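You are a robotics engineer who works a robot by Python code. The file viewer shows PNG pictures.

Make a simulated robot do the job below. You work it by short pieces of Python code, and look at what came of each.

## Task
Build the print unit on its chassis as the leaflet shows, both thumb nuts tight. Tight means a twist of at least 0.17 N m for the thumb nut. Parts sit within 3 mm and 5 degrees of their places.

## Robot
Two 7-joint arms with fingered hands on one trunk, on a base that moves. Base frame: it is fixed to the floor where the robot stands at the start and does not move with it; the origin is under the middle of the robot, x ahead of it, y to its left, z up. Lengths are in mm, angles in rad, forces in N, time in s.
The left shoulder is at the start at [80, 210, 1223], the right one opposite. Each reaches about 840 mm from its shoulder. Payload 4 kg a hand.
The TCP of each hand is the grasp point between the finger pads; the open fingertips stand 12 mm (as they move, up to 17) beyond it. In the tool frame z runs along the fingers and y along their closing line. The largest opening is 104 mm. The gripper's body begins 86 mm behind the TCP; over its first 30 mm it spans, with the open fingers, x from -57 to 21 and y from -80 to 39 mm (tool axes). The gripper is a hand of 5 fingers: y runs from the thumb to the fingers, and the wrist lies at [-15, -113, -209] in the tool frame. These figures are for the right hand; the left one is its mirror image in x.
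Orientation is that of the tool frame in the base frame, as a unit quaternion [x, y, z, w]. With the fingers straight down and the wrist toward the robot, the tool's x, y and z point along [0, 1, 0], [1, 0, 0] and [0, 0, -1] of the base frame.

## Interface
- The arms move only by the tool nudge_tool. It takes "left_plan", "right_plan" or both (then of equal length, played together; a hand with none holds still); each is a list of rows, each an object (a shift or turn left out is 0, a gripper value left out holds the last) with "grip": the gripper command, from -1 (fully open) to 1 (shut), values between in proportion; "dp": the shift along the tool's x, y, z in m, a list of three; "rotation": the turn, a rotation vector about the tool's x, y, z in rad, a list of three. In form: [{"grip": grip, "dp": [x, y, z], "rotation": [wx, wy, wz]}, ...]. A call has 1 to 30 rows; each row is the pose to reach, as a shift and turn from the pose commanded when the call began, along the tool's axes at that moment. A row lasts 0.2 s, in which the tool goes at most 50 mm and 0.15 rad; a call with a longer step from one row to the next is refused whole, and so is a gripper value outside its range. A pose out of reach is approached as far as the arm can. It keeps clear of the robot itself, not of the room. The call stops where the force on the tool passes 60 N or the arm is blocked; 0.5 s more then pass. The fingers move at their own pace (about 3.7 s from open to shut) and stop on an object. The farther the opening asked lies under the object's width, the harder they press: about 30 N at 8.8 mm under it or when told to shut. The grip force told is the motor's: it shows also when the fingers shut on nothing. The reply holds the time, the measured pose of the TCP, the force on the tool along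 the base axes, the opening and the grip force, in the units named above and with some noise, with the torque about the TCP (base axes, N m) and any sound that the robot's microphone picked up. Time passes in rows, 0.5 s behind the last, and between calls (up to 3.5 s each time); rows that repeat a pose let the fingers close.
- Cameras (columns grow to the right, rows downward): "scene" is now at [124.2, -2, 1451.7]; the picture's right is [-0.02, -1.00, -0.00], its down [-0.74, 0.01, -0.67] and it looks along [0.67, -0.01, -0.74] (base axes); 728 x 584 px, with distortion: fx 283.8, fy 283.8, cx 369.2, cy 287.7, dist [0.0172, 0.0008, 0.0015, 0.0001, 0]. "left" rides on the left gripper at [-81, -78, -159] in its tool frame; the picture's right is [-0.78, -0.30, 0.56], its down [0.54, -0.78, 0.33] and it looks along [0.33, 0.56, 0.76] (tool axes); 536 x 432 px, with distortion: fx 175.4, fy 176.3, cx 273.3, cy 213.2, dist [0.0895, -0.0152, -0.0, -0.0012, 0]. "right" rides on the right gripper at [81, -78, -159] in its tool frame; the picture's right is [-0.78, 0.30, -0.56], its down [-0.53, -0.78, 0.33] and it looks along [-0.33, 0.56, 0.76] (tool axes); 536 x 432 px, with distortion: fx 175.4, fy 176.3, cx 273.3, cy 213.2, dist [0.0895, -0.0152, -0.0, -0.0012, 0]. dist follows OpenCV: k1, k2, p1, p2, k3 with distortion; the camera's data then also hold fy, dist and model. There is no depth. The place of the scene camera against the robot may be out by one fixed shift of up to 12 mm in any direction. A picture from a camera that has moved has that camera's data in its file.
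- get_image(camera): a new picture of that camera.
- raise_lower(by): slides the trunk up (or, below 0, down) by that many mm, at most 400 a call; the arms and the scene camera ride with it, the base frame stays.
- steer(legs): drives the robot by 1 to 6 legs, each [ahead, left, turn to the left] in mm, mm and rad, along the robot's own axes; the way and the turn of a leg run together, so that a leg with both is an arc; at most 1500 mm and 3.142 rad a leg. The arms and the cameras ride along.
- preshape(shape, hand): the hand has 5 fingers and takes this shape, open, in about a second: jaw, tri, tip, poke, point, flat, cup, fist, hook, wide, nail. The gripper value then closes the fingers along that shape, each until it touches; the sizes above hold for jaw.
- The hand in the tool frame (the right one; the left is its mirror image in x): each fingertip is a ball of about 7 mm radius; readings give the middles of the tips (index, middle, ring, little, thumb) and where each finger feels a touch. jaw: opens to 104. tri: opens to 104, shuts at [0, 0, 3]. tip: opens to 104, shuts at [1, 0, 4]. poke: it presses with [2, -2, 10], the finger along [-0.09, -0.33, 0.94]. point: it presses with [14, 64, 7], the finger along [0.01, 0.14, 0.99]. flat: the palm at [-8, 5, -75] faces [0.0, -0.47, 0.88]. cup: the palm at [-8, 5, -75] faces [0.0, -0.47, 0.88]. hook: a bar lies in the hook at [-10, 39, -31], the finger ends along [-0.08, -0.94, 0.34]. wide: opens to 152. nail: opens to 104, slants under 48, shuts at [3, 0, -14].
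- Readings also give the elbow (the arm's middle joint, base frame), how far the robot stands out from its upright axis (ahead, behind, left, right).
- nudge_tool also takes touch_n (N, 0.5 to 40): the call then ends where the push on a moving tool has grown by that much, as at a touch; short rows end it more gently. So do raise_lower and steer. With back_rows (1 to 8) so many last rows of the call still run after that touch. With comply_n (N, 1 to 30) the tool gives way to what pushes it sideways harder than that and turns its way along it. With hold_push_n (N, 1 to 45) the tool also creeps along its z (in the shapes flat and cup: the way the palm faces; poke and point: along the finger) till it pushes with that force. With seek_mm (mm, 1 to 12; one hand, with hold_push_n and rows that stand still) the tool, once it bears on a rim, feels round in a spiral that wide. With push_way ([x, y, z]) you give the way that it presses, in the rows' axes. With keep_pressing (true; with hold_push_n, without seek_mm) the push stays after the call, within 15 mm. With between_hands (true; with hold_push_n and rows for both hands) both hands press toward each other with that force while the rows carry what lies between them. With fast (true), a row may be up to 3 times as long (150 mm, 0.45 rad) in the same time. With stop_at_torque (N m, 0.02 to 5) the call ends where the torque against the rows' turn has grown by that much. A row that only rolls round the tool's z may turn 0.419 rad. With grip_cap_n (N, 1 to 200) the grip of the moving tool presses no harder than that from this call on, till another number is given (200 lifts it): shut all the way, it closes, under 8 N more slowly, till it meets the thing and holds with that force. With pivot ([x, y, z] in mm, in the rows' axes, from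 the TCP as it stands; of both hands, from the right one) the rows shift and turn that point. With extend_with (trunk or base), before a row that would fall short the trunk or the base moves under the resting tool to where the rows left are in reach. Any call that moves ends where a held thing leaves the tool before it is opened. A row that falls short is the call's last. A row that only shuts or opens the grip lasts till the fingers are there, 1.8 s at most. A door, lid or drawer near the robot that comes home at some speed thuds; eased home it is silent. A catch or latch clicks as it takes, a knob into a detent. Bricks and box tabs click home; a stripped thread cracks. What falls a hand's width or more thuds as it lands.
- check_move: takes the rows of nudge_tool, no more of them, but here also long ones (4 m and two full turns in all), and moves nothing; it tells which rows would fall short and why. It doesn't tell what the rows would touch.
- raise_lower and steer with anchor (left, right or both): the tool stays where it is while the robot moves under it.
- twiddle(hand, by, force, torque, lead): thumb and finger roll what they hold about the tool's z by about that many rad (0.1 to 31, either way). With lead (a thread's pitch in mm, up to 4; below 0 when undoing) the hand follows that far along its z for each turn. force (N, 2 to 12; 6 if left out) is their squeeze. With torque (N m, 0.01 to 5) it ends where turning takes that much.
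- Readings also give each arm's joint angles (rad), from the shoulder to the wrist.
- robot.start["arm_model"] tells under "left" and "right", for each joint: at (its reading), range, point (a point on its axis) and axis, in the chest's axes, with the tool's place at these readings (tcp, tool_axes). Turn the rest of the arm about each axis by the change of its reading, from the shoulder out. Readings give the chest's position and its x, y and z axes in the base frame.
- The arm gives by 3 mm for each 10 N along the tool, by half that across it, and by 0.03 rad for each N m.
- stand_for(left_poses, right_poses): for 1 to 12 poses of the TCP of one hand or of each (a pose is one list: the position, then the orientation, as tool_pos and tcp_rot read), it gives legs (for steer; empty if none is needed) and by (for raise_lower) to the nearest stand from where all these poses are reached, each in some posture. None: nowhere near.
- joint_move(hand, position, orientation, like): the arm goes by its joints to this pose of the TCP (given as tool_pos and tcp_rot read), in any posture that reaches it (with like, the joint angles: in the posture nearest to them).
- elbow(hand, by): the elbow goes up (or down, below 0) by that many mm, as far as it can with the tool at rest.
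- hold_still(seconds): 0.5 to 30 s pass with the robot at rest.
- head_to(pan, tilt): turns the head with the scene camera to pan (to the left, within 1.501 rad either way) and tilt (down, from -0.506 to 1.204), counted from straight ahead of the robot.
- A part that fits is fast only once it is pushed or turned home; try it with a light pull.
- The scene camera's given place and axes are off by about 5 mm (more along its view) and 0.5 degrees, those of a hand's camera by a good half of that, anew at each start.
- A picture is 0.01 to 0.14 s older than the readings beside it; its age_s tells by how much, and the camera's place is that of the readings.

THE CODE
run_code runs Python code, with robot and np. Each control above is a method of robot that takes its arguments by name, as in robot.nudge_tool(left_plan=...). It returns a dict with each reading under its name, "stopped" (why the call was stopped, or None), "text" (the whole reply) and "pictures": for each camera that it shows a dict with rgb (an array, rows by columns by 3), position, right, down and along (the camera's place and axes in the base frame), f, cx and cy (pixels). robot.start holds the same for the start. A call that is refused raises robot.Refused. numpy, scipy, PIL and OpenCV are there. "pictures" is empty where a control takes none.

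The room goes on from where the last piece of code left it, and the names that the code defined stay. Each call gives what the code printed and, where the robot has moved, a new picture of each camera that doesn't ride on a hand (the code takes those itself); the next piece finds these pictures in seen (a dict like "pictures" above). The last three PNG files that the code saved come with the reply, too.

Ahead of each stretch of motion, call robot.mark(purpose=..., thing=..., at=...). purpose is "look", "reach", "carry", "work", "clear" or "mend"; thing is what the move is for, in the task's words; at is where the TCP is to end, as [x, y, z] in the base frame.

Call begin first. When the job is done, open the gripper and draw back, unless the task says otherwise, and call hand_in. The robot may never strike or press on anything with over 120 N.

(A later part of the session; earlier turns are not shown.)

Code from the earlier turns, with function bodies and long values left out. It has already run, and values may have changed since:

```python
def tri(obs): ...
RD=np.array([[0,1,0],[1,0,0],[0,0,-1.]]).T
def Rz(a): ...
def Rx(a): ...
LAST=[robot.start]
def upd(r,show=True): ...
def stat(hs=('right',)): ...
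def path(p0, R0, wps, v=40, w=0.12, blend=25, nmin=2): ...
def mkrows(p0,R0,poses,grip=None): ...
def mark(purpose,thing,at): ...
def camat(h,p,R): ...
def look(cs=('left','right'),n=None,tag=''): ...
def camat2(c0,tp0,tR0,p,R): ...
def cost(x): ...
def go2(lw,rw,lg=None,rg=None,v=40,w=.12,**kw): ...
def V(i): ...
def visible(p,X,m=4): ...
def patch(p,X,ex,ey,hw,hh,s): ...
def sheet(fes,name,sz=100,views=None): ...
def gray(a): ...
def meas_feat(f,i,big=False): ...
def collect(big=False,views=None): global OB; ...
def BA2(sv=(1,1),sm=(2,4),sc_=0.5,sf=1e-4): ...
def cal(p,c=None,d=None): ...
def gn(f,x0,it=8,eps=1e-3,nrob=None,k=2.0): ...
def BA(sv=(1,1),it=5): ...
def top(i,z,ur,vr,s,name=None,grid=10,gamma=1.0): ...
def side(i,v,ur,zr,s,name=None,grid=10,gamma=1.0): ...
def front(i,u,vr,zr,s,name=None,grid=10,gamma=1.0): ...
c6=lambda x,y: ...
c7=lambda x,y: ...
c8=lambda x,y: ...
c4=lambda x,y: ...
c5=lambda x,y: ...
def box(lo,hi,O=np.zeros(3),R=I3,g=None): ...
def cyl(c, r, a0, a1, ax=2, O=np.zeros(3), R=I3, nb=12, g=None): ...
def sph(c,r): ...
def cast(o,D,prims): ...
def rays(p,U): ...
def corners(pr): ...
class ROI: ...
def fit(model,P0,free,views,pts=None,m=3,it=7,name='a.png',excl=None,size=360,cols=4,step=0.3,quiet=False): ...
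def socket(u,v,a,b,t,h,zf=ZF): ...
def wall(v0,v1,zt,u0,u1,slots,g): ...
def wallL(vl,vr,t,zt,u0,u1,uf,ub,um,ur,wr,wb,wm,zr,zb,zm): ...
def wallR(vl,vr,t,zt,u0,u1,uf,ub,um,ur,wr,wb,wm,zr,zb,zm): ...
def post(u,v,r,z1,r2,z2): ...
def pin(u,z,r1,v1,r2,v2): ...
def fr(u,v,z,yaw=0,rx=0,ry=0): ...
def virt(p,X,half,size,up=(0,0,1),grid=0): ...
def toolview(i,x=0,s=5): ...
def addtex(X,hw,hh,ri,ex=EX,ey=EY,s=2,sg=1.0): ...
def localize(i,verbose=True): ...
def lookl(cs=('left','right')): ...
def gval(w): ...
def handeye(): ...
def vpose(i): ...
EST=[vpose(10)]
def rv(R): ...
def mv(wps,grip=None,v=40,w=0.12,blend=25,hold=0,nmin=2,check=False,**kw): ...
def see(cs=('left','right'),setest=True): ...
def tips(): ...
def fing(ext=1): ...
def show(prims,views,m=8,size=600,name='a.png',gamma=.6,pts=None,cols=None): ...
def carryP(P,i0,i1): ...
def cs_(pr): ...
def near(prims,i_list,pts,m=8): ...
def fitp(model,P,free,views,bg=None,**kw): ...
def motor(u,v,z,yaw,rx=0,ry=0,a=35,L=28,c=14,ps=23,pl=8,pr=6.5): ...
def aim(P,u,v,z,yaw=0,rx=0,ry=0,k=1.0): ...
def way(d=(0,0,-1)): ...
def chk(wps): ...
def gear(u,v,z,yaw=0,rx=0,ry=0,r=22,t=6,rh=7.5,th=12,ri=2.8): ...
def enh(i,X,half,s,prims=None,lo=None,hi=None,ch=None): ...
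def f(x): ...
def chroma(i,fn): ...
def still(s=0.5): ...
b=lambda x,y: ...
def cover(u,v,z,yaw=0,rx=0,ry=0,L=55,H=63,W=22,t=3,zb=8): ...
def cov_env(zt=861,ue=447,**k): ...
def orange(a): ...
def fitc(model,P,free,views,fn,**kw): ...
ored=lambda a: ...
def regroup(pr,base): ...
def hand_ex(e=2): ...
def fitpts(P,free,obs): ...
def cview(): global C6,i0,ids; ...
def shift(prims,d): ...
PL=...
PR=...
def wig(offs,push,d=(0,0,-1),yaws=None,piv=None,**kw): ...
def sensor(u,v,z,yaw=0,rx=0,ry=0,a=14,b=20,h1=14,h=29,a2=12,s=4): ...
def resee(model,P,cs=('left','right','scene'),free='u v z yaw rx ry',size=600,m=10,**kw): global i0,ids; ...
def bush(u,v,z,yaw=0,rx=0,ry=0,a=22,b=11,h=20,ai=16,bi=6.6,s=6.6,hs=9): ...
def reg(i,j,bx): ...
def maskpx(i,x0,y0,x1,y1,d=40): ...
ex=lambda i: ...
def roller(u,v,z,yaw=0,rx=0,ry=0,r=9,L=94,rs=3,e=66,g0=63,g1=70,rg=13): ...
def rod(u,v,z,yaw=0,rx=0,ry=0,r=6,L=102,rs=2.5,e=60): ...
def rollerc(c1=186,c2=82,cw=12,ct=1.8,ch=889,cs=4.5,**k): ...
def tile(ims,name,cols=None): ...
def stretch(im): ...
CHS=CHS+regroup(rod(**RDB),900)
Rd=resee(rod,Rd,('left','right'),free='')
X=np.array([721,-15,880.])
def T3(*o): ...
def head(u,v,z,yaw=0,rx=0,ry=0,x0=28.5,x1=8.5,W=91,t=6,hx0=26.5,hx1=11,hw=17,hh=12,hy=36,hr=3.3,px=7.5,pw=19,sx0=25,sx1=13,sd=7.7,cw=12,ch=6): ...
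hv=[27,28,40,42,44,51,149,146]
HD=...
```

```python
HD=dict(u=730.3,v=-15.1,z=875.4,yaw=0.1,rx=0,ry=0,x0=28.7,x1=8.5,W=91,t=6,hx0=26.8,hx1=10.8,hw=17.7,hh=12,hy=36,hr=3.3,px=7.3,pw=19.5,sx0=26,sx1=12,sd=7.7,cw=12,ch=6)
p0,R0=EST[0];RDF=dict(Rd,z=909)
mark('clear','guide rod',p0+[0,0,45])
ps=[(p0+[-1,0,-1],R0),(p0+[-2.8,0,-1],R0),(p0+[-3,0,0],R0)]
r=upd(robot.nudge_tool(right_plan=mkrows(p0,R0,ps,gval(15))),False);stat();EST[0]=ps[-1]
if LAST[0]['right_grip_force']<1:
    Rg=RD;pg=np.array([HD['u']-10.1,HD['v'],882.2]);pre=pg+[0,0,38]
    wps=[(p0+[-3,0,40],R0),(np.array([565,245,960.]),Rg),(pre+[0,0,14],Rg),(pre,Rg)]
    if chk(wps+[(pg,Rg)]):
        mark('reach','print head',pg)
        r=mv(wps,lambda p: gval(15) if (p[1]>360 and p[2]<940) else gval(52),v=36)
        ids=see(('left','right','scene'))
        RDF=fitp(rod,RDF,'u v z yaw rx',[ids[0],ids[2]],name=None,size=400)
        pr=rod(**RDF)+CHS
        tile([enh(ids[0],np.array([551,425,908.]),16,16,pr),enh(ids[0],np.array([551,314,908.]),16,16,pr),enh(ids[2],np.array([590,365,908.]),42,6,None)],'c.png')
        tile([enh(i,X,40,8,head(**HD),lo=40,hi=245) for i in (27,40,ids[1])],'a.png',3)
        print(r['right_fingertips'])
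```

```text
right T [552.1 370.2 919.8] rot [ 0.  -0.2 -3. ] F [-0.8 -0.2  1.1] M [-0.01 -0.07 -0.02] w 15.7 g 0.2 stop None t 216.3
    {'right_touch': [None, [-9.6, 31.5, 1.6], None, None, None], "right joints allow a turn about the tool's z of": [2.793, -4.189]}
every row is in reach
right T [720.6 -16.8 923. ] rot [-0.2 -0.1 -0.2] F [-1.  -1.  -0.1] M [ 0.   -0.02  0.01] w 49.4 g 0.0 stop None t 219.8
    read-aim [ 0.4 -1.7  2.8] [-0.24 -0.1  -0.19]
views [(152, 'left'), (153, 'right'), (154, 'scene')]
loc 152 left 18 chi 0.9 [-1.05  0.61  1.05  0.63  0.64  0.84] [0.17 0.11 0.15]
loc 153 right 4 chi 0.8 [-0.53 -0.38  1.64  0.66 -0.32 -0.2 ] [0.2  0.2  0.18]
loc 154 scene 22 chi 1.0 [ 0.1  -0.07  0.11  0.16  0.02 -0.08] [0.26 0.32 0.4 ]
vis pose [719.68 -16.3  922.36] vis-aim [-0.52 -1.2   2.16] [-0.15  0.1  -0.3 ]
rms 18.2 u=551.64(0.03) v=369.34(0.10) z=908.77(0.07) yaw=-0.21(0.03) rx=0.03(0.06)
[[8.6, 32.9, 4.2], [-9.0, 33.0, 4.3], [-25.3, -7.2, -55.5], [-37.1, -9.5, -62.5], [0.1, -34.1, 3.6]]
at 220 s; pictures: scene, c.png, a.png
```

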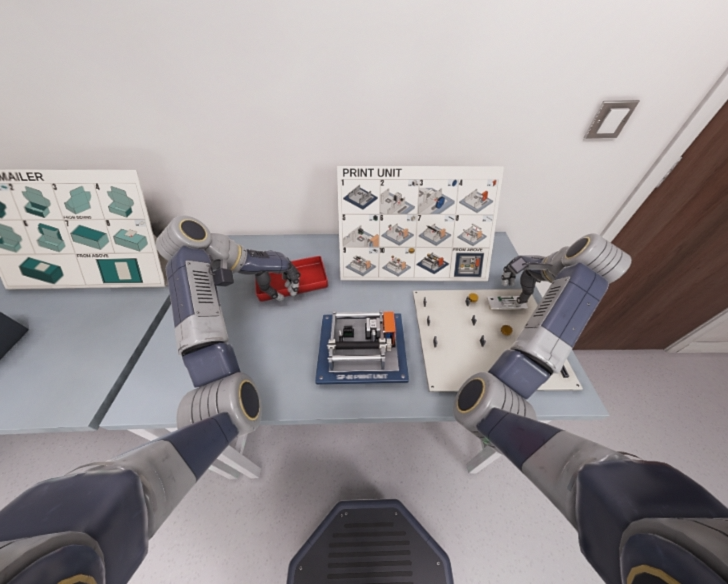

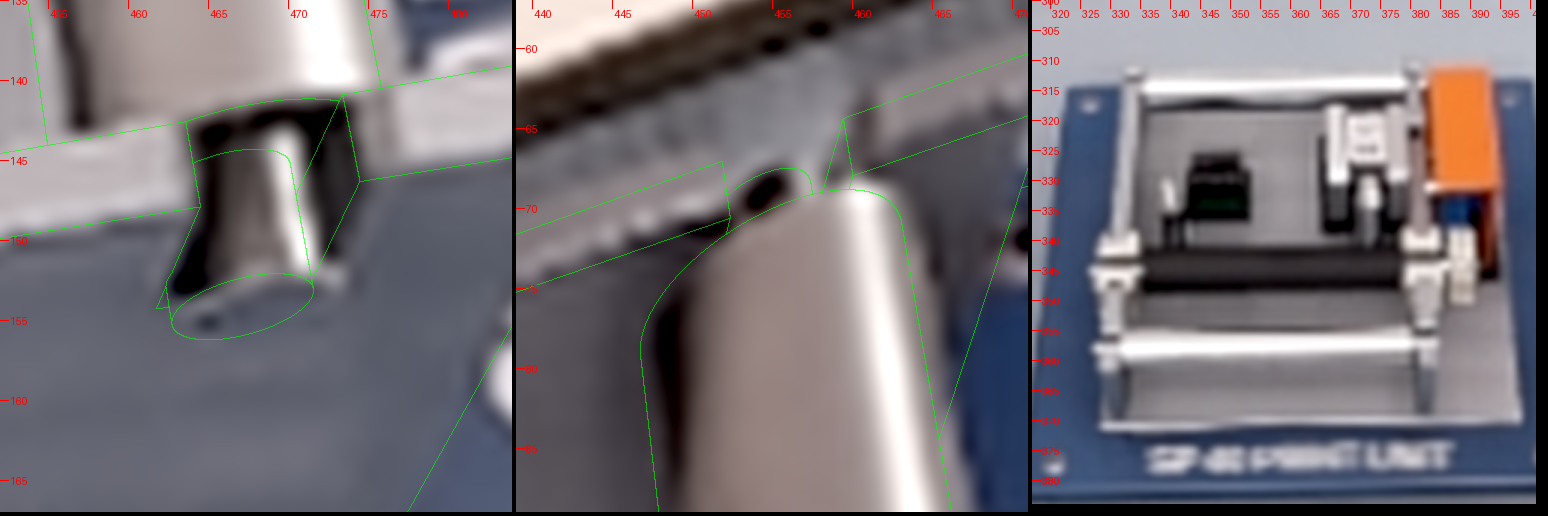

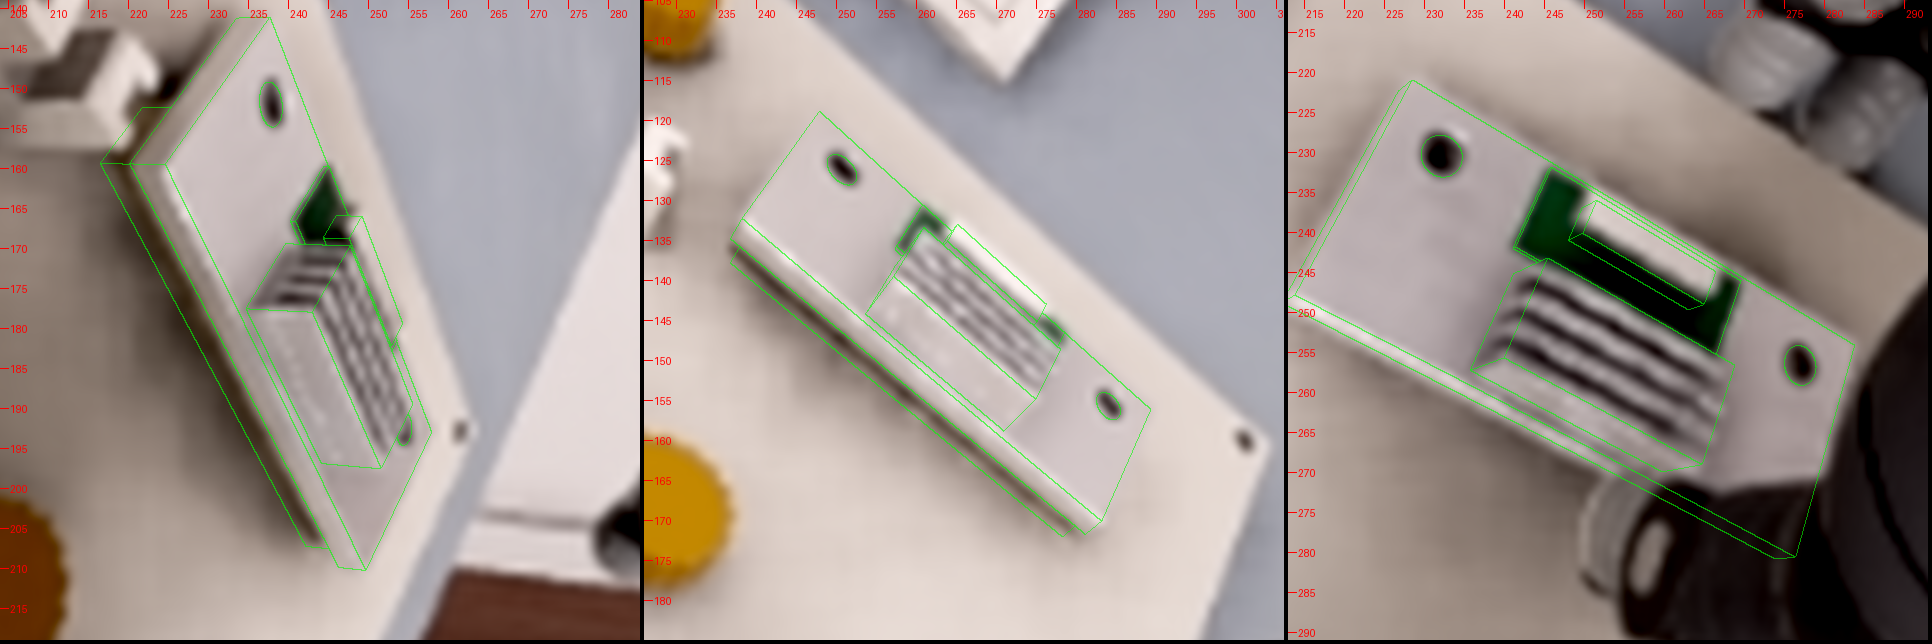

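```python
CHS=CHS+regroup(rod(**RDF),1000)
HD.update(x1=9.0,cw=13,sd=7.7,sx0=25)
pg=np.array([HD['u']-9.8+.3,HD['v'],882.3])
r=mv([(pg,Rg)],gval(46),v=8,touch_n=3)
ids=see(('right',));print(tips()[[0,1,4]])
d=pg-EST[0][0];print(d)
if not r['stopped']:
    r=mv([(pg,Rg)],1,hold=6,grip_cap_n=14);print(r['right_touch'],r['right_fingertips'])
    ids=see(('right','scene'));i0=ids[0];print(tips()[[0,1,4]])
    tile([enh(ids[0],X,45,8,head(**HD)),enh(ids[1],X,30,12,head(**HD))],'a.png')
```

```text
right T [721.3 -13.9 881.2] rot [-0.2 -0.   0.3] F [-0.2 -0.5  0.2] M [ 0.01 -0.01 -0.03] w 46.3 g 0.0 stop None t 222.4
    read-aim [ 0.5  1.2 -1.1] [-0.16 -0.01  0.3 ]
views [(155, 'right')]
loc 155 right 2 chi 0.5 [-0.39  0.14  1.    0.21 -0.06 -0.02] [0.28 0.2  0.23]
vis pose [720.54 -14.35 881.64] vis-aim [-0.26  0.75 -0.66] [-0.24  0.04  0.21]
[[750.201  -4.856 877.275]
 [749.771 -23.354 878.353]
 [689.938 -14.777 877.958]]
[ 0.261 -0.752  0.665]
right T [721.7 -16.  882. ] rot [ 0.3  0.  -0.3] F [-0.2  0.9 -0.2] M [ 0.02 -0.03 -0.02] w 33.6 g 14.5 stop None t 224.1
    {'left_mean force': [-0.11, 0.08, 0.1], 'right_mean force': [0.05, 0.08, 0.0], 'right_touch': [[8.5, 18.7, 4.0], [-8.1, 18.2, 4.3], None, None, [0.4, -20.0, 2.3]]}
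    read-aim [ 0.9 -0.9 -0.3] [ 0.32  0.03 -0.35]
[[8.5, 18.7, 4.0], [-8.1, 18.2, 4.3], None, None, [0.4, -20.0, 2.3]] [[9.2, 22.5, 4.2], [-7.9, 22.9, 4.8], [-25.0, -7.1, -63.5], [-36.2, -7.0, -68.3], [-0.1, -24.8, 3.1]]
views [(156, 'right'), (157, 'scene')]
few features 156
loc 157 scene 22 chi 1.2 [-0.09  0.06  0.11  0.14  0.01  0.07] [0.27 0.33 0.4 ]
vis pose [721.91 -17.16 881.07] vis-aim [ 1.11 -2.06 -1.23] [ 0.21  0.05 -0.37]
[[744.464  -8.092 876.882]
 [744.752 -25.192 876.219]
 [697.106 -17.088 877.993]]
at 224 s; pictures: scene, a.png
```

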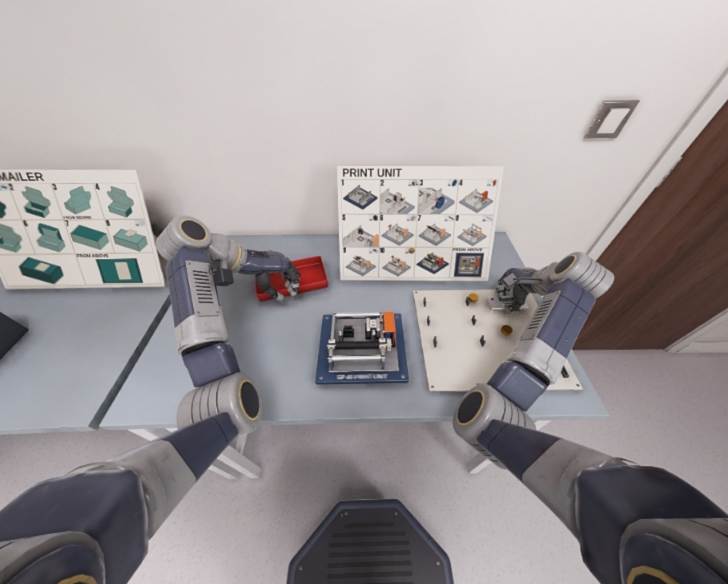

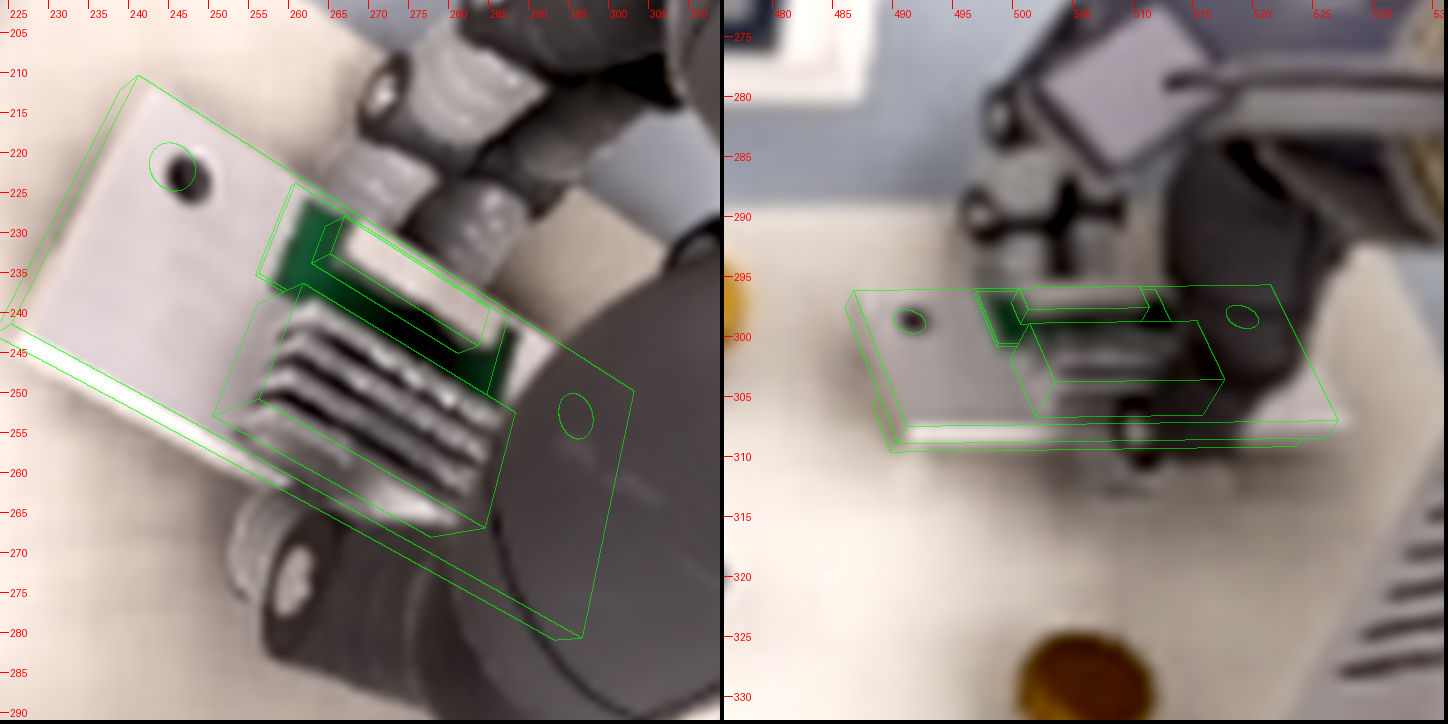

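```python
EST[0]=(pg+[.5,-.2,-.1],Rz(-.3)@Rx(.2)@Rg);i0=EST[0]
Hx=dict(HD)
pa,Ra=aim(Hx,600.5,369.25,943,0)
p0,R0=EST[0]
wps=[(p0+[0,0,24],R0),(p0+[-25,70,78],R0),(pa+[2,-12,16],Ra),(pa,Ra)]
if chk(wps+[(pa-[0,0,17],Ra)]):
    mark('carry','print head',pa-[0,0,16.7])
    r=mv(wps,v=24);print(r['right_fingertips'])
    Hx=resee(head,Hx,('left','right','scene'),free='')
    def hviews(Hx):
        pr=head(**Hx)+CHS;z=Hx['z']
        tile([enh(ids[0],np.array([590,400,z]),32,9,pr),enh(ids[0],np.array([590,335,z]),32,9,pr),enh(ids[1],np.array([592,395,z]),32,9,pr),enh(ids[0],np.array([590,400,z]),32,9),enh(ids[0],np.array([590,335,z]),32,9),enh(ids[1],np.array([592,395,z]),32,9)],'c.png',3)
    hviews(Hx)
```

```text
every row is in reach
right T [588.6 370.2 948.9] rot [ 0.3  0.  -0.2] F [-0.4  0.4 -0.7] M [-0.01 -0.02  0.01] w 33.6 g 14.0 stop None t 229.4
    {'right_touch': [[9.4, 18.7, 3.8], [-8.4, 18.5, 3.4], None, None, [1.1, -19.6, 2.8]]}
    read-aim [-2.9  1.1 -0.9] [0.12 0.03 0.21]
[[9.2, 22.5, 4.2], [-7.9, 22.9, 4.8], [-25.5, -4.9, -64.9], [-37.0, -6.7, -70.7], [1.6, -25.9, 3.1]]
views [(158, 'left'), (159, 'right'), (160, 'scene')]
loc 158 left 17 chi 1.1 [-0.14  0.3   0.15 -0.24  0.14 -0.28] [0.16 0.12 0.16]
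loc 159 right 14 chi 1.0 [-0.12  1.41 -0.24  0.91 -0.17 -1.84] [0.14 0.11 0.21]
loc 160 scene 19 chi 0.6 [-0.05 -0.02  0.1   0.06 -0.03  0.22] [0.29 0.36 0.4 ]
vis pose [588.97 369.57 948.57] vis-aim [-2.53  0.5  -1.23] [0.04 0.14 0.12]
pred u=597.96 v=369.78 z=941.75 yaw=0.12 rx=0.04 ry=0.14
at 229 s; pictures: scene, a.png, c.png
```

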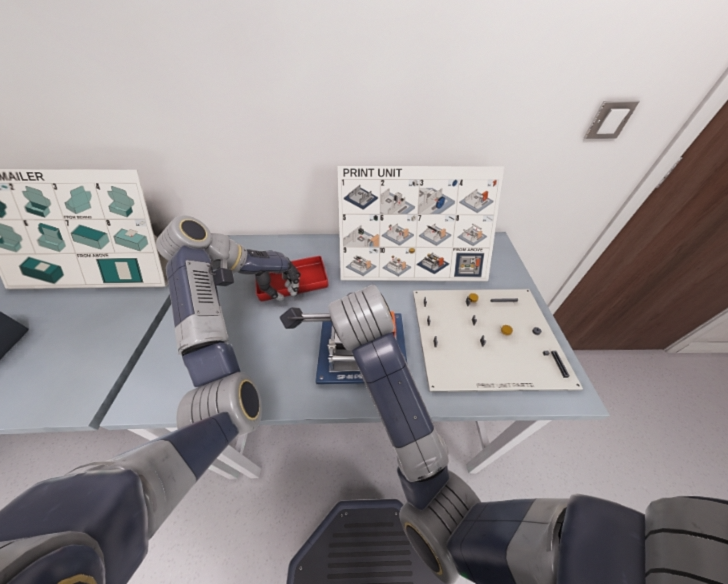

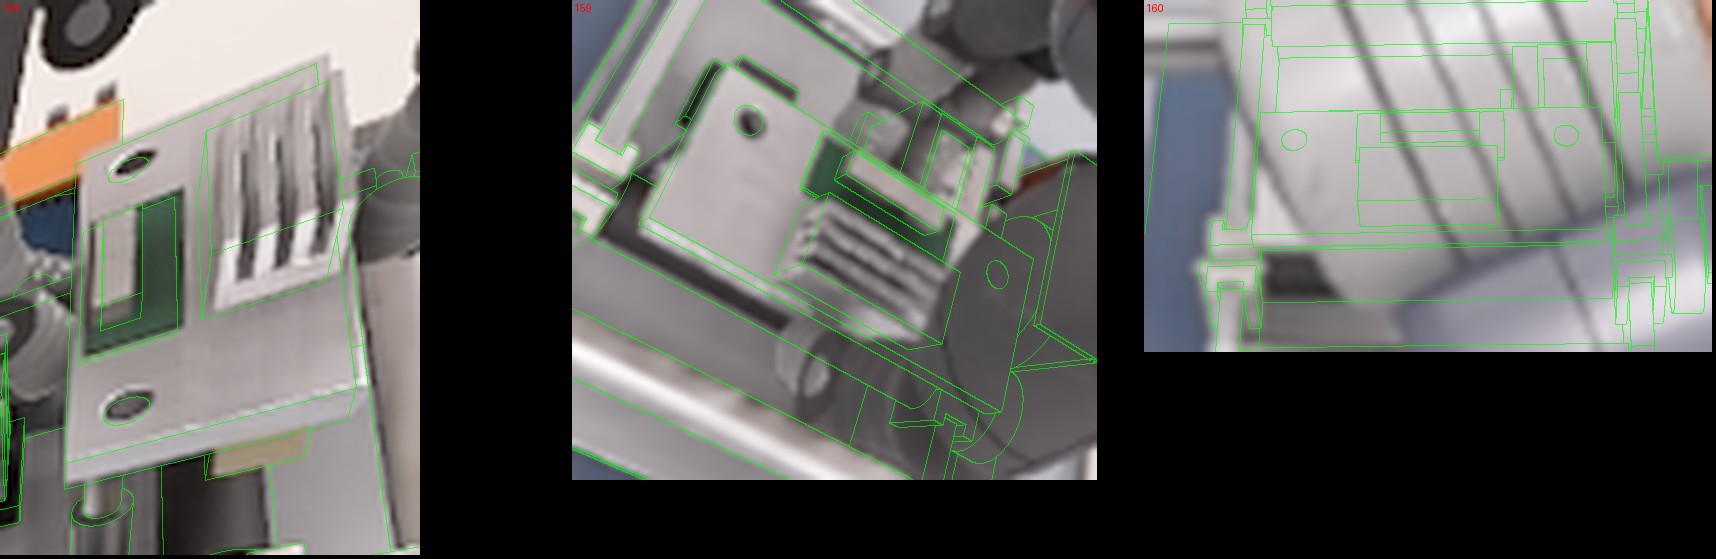

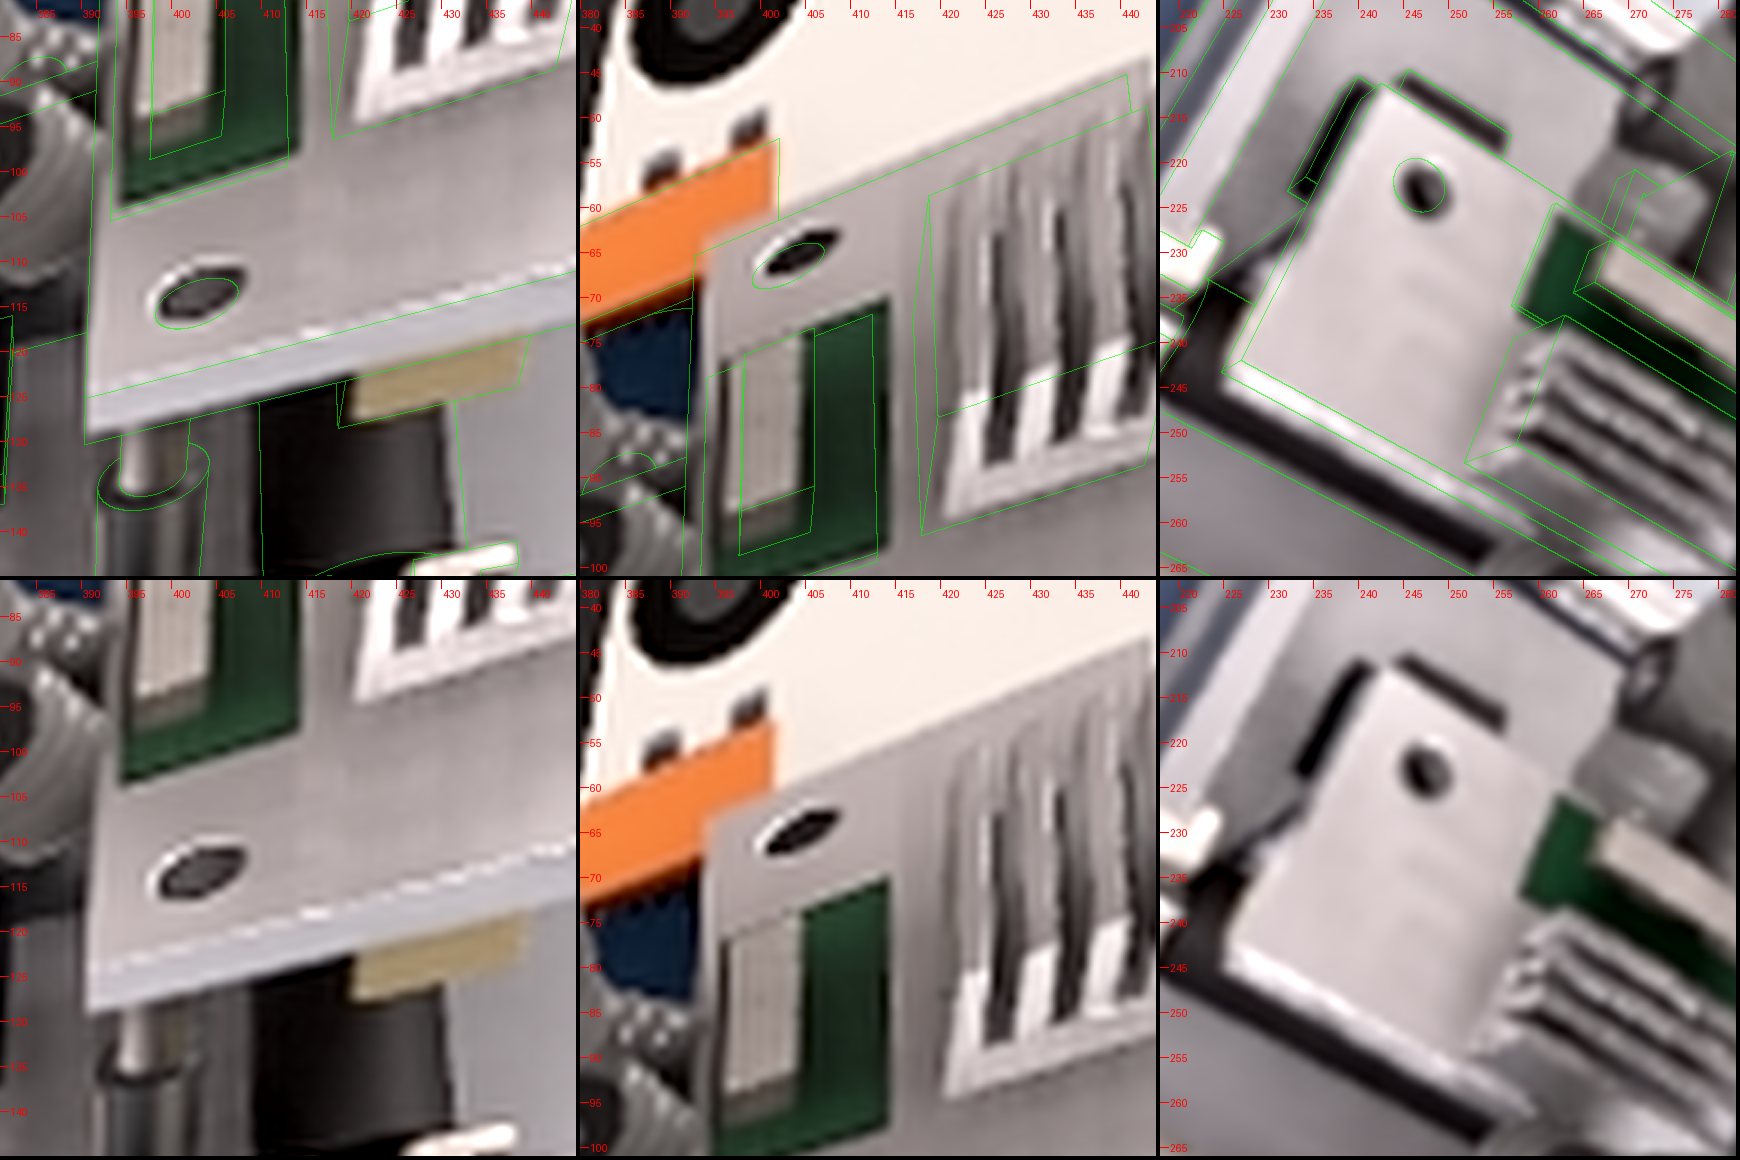

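```python
obs=[(158,(0,36,6),(402.9,113.6)),(158,(0,-36,6),(404.1,64.2)),(159,(0,36,6),(247.3,223.1))]*3+[(158,(7,19.5,6.5),(394.3,104.0)),(158,(-7,19.5,6.5),(414.3,98.2)),(158,(-7,-19.5,7),(414.4,69.8)),(158,(7,-19.5,7),(395.5,76.6)),(159,(7,19.5,7),(262.3,225.6)),(159,(-7,19.5,6.5),(257.6,236.7))]
Hf=fitpts(Hx,'u v z yaw rx ry',obs)
O_,R_=fr(*[Hf[k] for k in 'u v z yaw rx ry'.split()])
for o in [((158,(390.8,124.2)),(159,(242.7,211.6))),((158,(402.9,113.6)),(159,(247.3,223.1)))]: print(R_.T@(T3(*o)-O_))
def head(u,v,z,yaw=0,rx=0,ry=0,x0=28.5,x1=8.5,W=91,t=6,hx0=26.5,hx1=11,hw=17,hh=12,hy=36,hr=3.3,px=7.5,pw=19,sx0=25,sx1=13,sd=7.7,cw=12,ch=6):
    O,R=fr(u,v,z,yaw,rx,ry);f=(hx0-hx1)/7
    return [box([-x0,-W/2,0],[x1,W/2,t],O,R),box([-hx0,-hw,t],[-hx1,hw,t+4],O,R),box([-px,-pw,t],[px,pw,t+1],O,R),box([0.3,-cw,t],[6,cw,t+ch],O,R),box([-sx0,-W/2+2,-sd],[-sx1,W/2-2,0],O,R),
            cyl([0,hy],hr,t-1,t+.03,2,O,R,1),cyl([0,-hy],hr,t-1,t+.03,2,O,R,1)]+[box([-hx0+2*k*f,-hw,t+4],[-hx0+(2*k+1)*f,hw,t+hh],O,R,g=30) for k in range(4)]
Hg=fitp(head,dict(Hf,px=7,cw=12,ch=5),'u v z yaw rx ry x0 x1 W hx0 hx1 hw pw cw ch sx0 sx1 sd',[158,159],excl=hand_ex(2),m=2,name=None,it=8)
hviews(Hg);print(PL,PR)
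```

```text
{'u': 597.32, 'v': 368.76, 'z': 942.35, 'yaw': -0.43, 'rx': -0.92, 'ry': -0.34} [0.15 0.18 0.15 0.14 0.18 1.2 ] [ 0.3  0.2  0.2 -0.   0.   0.1  0.3  0.2  0.2 -0.   0.   0.1  0.3  0.2  0.2 -0.   0.   0.1 -0.1 -0.3 -1.1 -0.3 -1.2  0.3  0.   0.1  0.2 -0.2  0.2 -0.4]
[606.44 414.84 948.19] 0.2
[ 8.82  46.05   6.519]
[597.66 404.85 947.95] 0.1
[ 0.117 36.004  6.174]
rms 12.5 u=596.81(0.02) v=368.69(0.04) z=942.08(0.03) yaw=-0.58(0.03) rx=-0.03(0.04) ry=0.17(0.05) x0=29.14(0.06) x1=9.46(0.04) W=91.62(0.07) hx0=27.63(0.03) hx1=11.61(0.03) hw=17.55(0.06) pw=19.70(0.08) cw=12.94(0.11) ch=5.04(0.08) sx0=30.76(0.09) sx1=12.50(0.13) sd=8.73(0.11)
{'u': 600.2200154680593, 'v': 404.95007208649207, 'r': 5.0285877095493845, 'z1': 926.6106226055966, 'r2': 3.4529324689612277, 'z2': 937.7362584099918} {'u': 600.5593004037537, 'v': 333.2704555915496, 'r': 4.965197132968744, 'z1': 926.1762869567609, 'r2': 2.7504047047519617, 'z2': 936.5662803015842}
at 229 s; pictures: c.png
```

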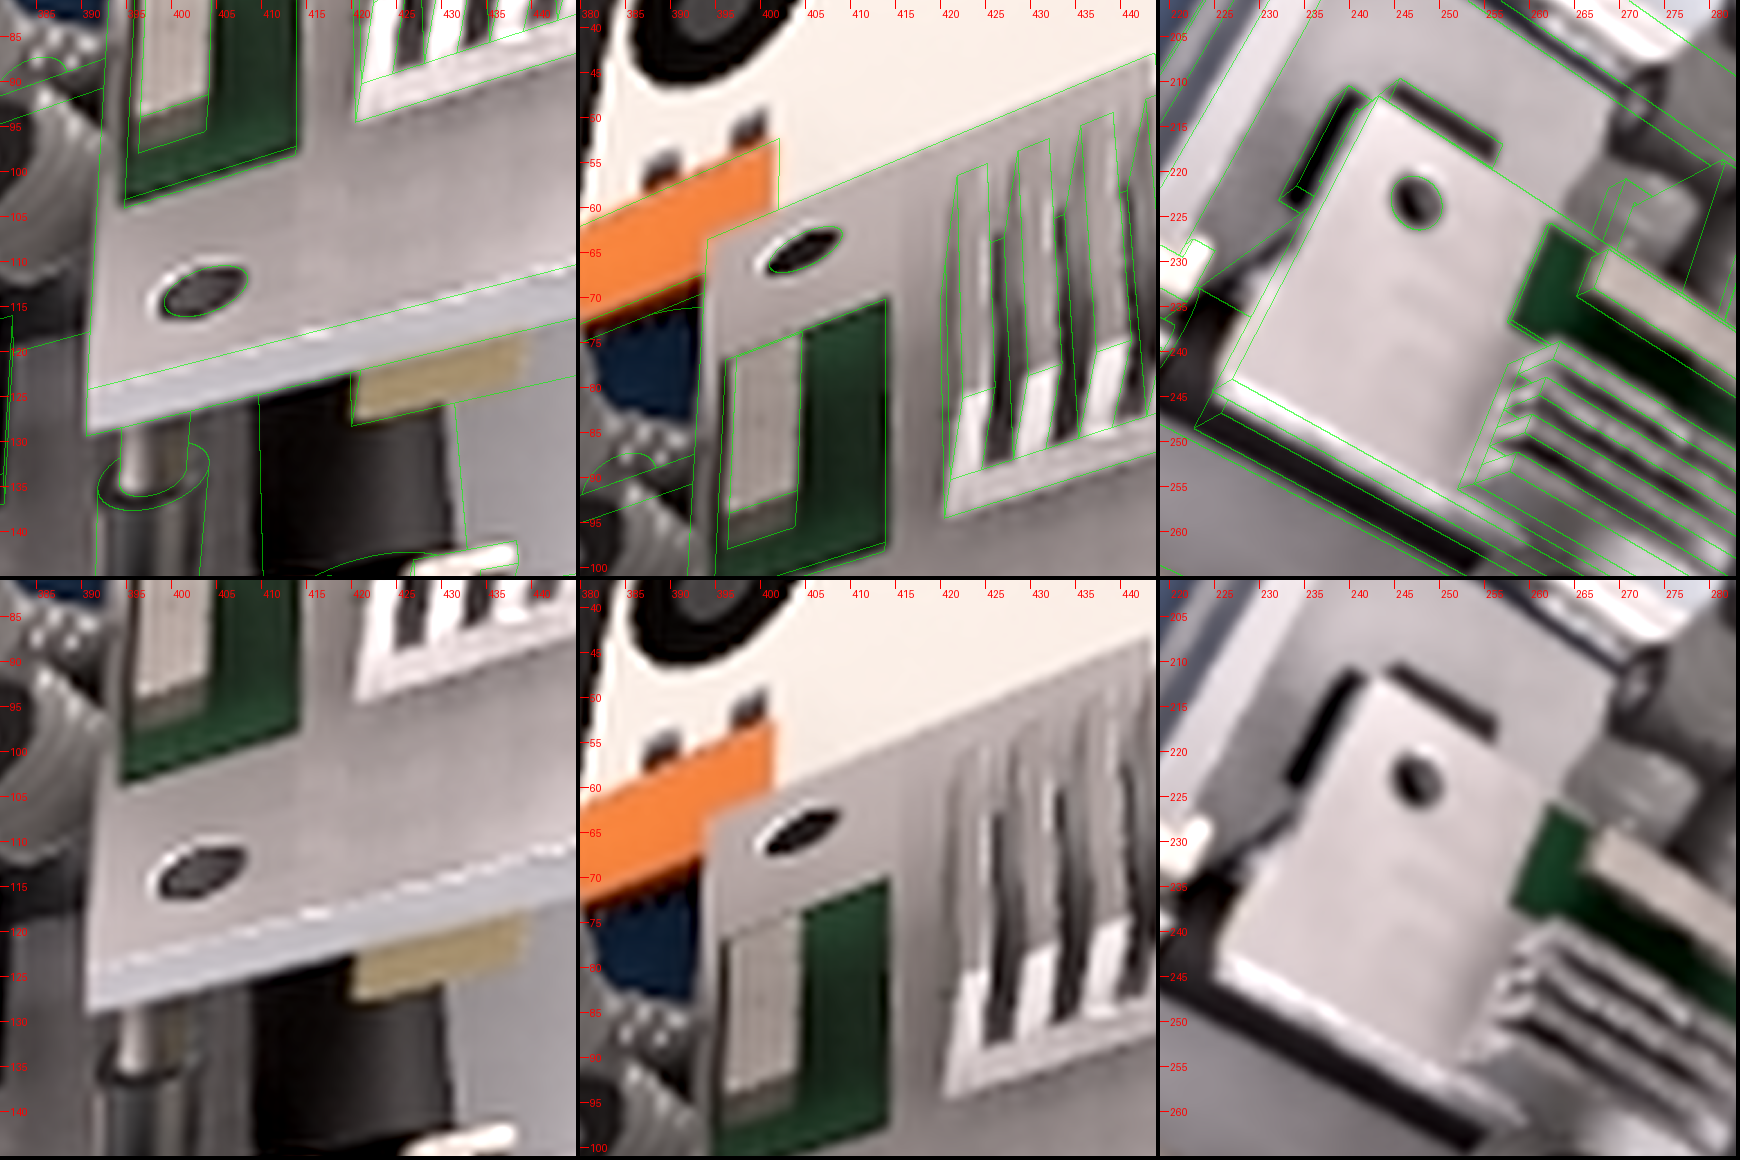

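```python
BG=[p for p in CHS if not (p[0]=='c' and abs(corners(p).mean(0)[0]-600.4)<1)]
print(len(CHS),len(BG))
PL2=fitp(post,dict(u=600.5,v=405.1,r=5,z1=926.3,r2=2.9,z2=936.6),'u v z1 z2 r2',[125,152,121,124,148,151,154],bg=BG,m=2,name=None,size=330,excl=lambda i:None);ims=fit.ims
PR2=fitp(post,dict(u=600.5,v=333.2,r=5,z1=926.3,r2=2.9,z2=936.6),'u v z1 z2 r2',[125,152,110,113,116,104,154],bg=BG,m=2,name=None,size=330);ims=ims+fit.ims
tile(ims,'a.png',7)
```

```text
73 69
rms 13.6 u=600.55(0.05) v=405.55(0.05) z1=926.85(0.11) z2=937.12(0.12) r2=2.68(0.05)
rms 19.3 u=600.44(0.03) v=333.22(0.04) z1=926.36(0.09) z2=936.45(0.08) r2=2.67(0.04)
at 229 s; pictures: a.png
```

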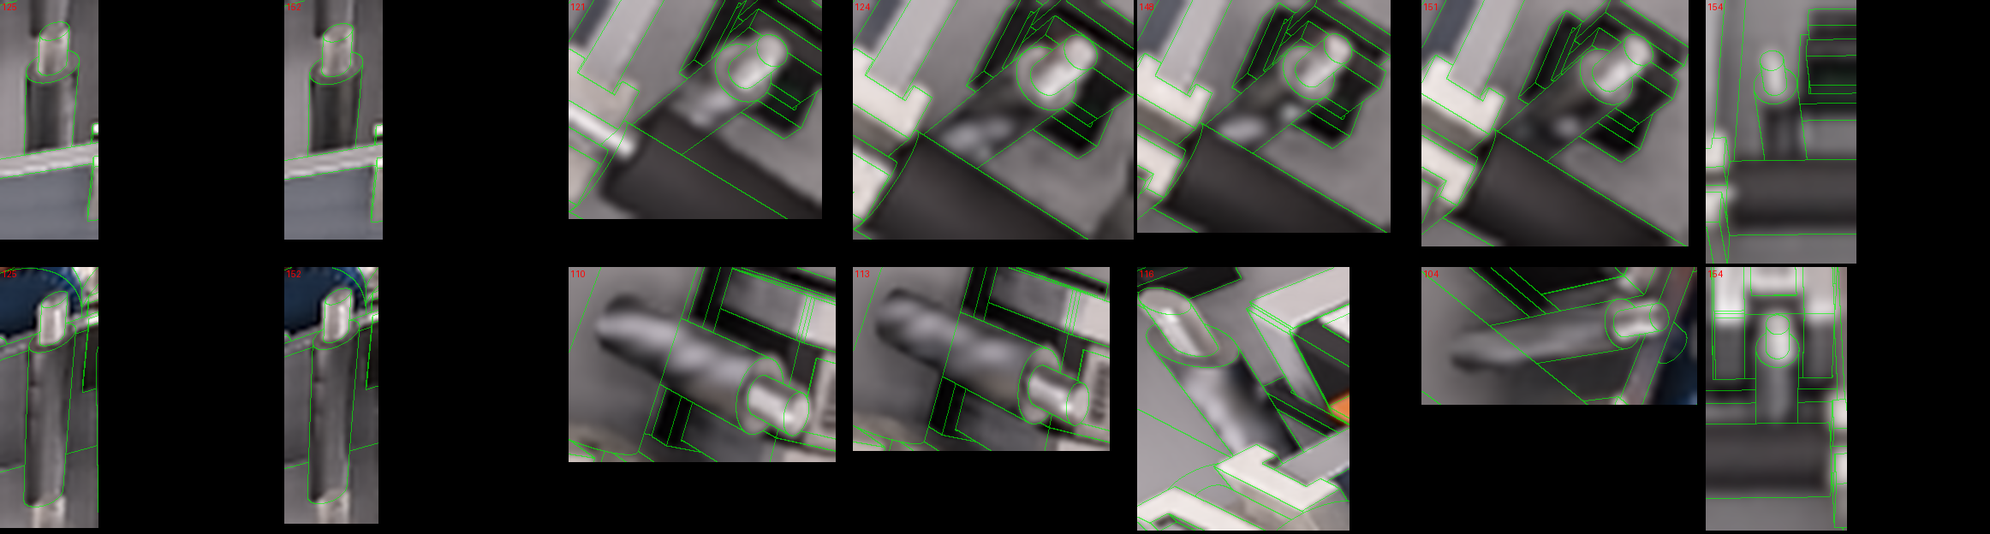

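```python
PL2.update(z1=926.5,z2=936.7,r2=2.7,v=405.4);PR2.update(z1=926.5,z2=936.7,r2=2.7,v=333.3)
CHS=BG+regroup(post(**PL2),1100)+regroup(post(**PR2),1200)
Hx=dict(Hg,u=597.2,v=368.72,z=942.15,yaw=-.52,rx=-.2,ry=0,x0=29.55,x1=9.05,hx0=28,hx1=12,sx0=26.5,sx1=12.9,sd=8.3)
w1=aim(Hx,600.5,369.35,940,-0.1);w2=aim(Hx,600.5,369.35,925.8,-0.1)
r=mv([w1,w2],v=2,blend=.8,touch_n=4)
Hx=resee(head,Hx,('left','right'),free='u v z yaw rx ry');hviews(Hx)
```

```text
right T [592.  370.3 934.6] rot [0.1 0.2 0.3] F [-0.6  0.8 -0.6] M [0.02 0.01 0.  ] w 33.6 g 14.7 stop None t 231.8
    {'right_touch': [[8.7, 18.2, 3.9], [-8.2, 18.1, 4.1], None, None, [0.4, -20.0, 2.9]]}
    read-aim [-0.3  0.2  2.4] [-0.29  0.03  0.16]
views [(161, 'left'), (162, 'right')]
loc 161 left 16 chi 1.0 [-0.15  0.29  0.06 -0.25 -0.11 -0.3 ] [0.16 0.12 0.16]
loc 162 right 13 chi 1.0 [ 0.69  0.61 -0.34  1.42  0.91 -0.15] [0.13 0.11 0.2 ]
vis pose [592.84 369.25 932.78] vis-aim [ 0.57 -0.87  0.56] [-0.25  0.04  0.1 ]
pred u=601.07 v=368.46 z=926.36 yaw=-0.00 rx=-0.25 ry=0.04
rms 15.3 u=600.82(0.03) v=368.66(0.06) z=926.44(0.04) yaw=-0.20(0.04) rx=-0.11(0.05) ry=0.72(0.06)
at 232 s; pictures: scene, a.png, c.png
```

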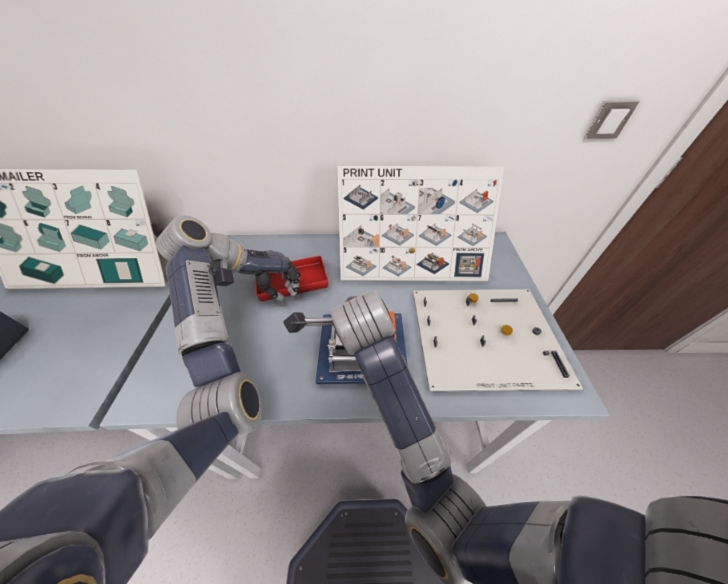

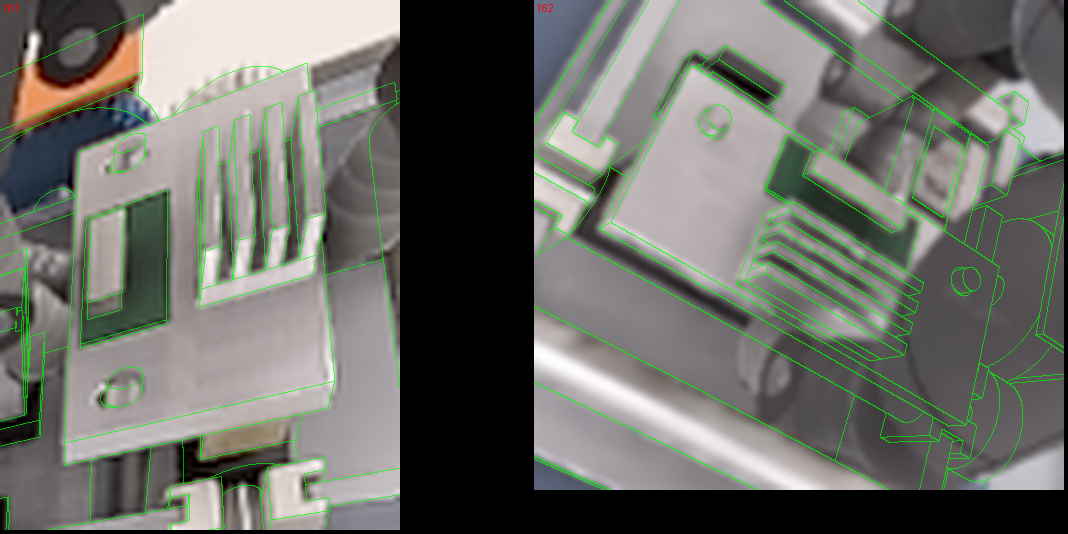

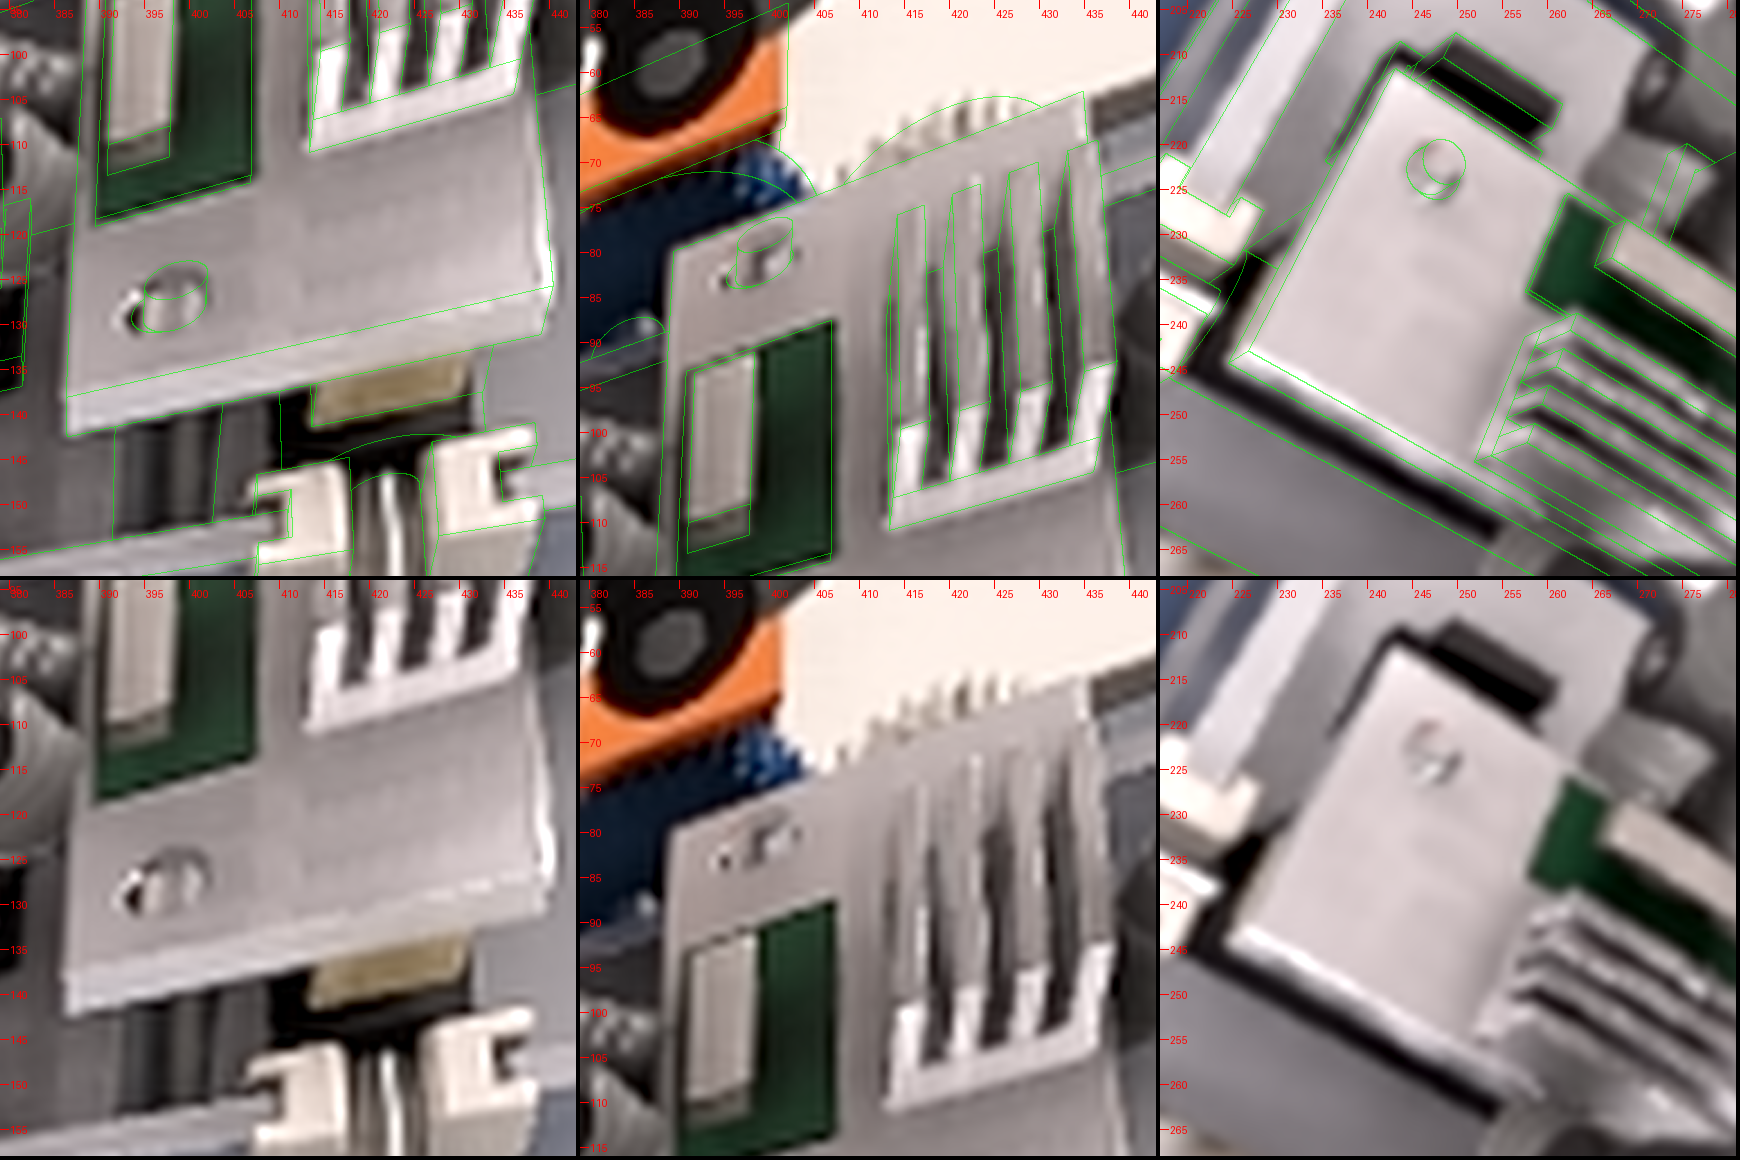

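```python
def nut(u,v,z,yaw=0,rx=0,ry=0,r=12,h=12):
    O,R=fr(u,v,z,yaw,rx,ry);return [cyl([0,0],r,0,h,2,O,R,8)]
NA=dict(u=636,v=16,z=867.6,yaw=0,rx=0,ry=0,r=12,h=13);NB=dict(NA,u=739,v=69)
NA=fit(nut,NA,'u v r h',[27,28,29,105,107,44,40,160],m=4,name=None,size=300);ims=fit.ims
NB=fit(nut,NB,'u v r h',[27,105,92,90,153,155,141,160],m=4,name=None,size=300);ims=ims+fit.ims
tile(ims,'a.png',6)
tile([enh(i,np.array([NA['u'],NA['v'],874]),20,12) for i in (29,28,107)]+[enh(155,np.array([NB['u'],NB['v'],874]),20,12)],'b.png')
```

```text
rms 11.7 u=636.96(0.04) v=12.03(0.06) r=12.05(0.01) h=14.33(0.07)
rms 18.0 u=739.79(0.14) v=66.86(0.08) r=11.90(0.02) h=13.99(0.16)
at 232 s; pictures: a.png, b.png
```

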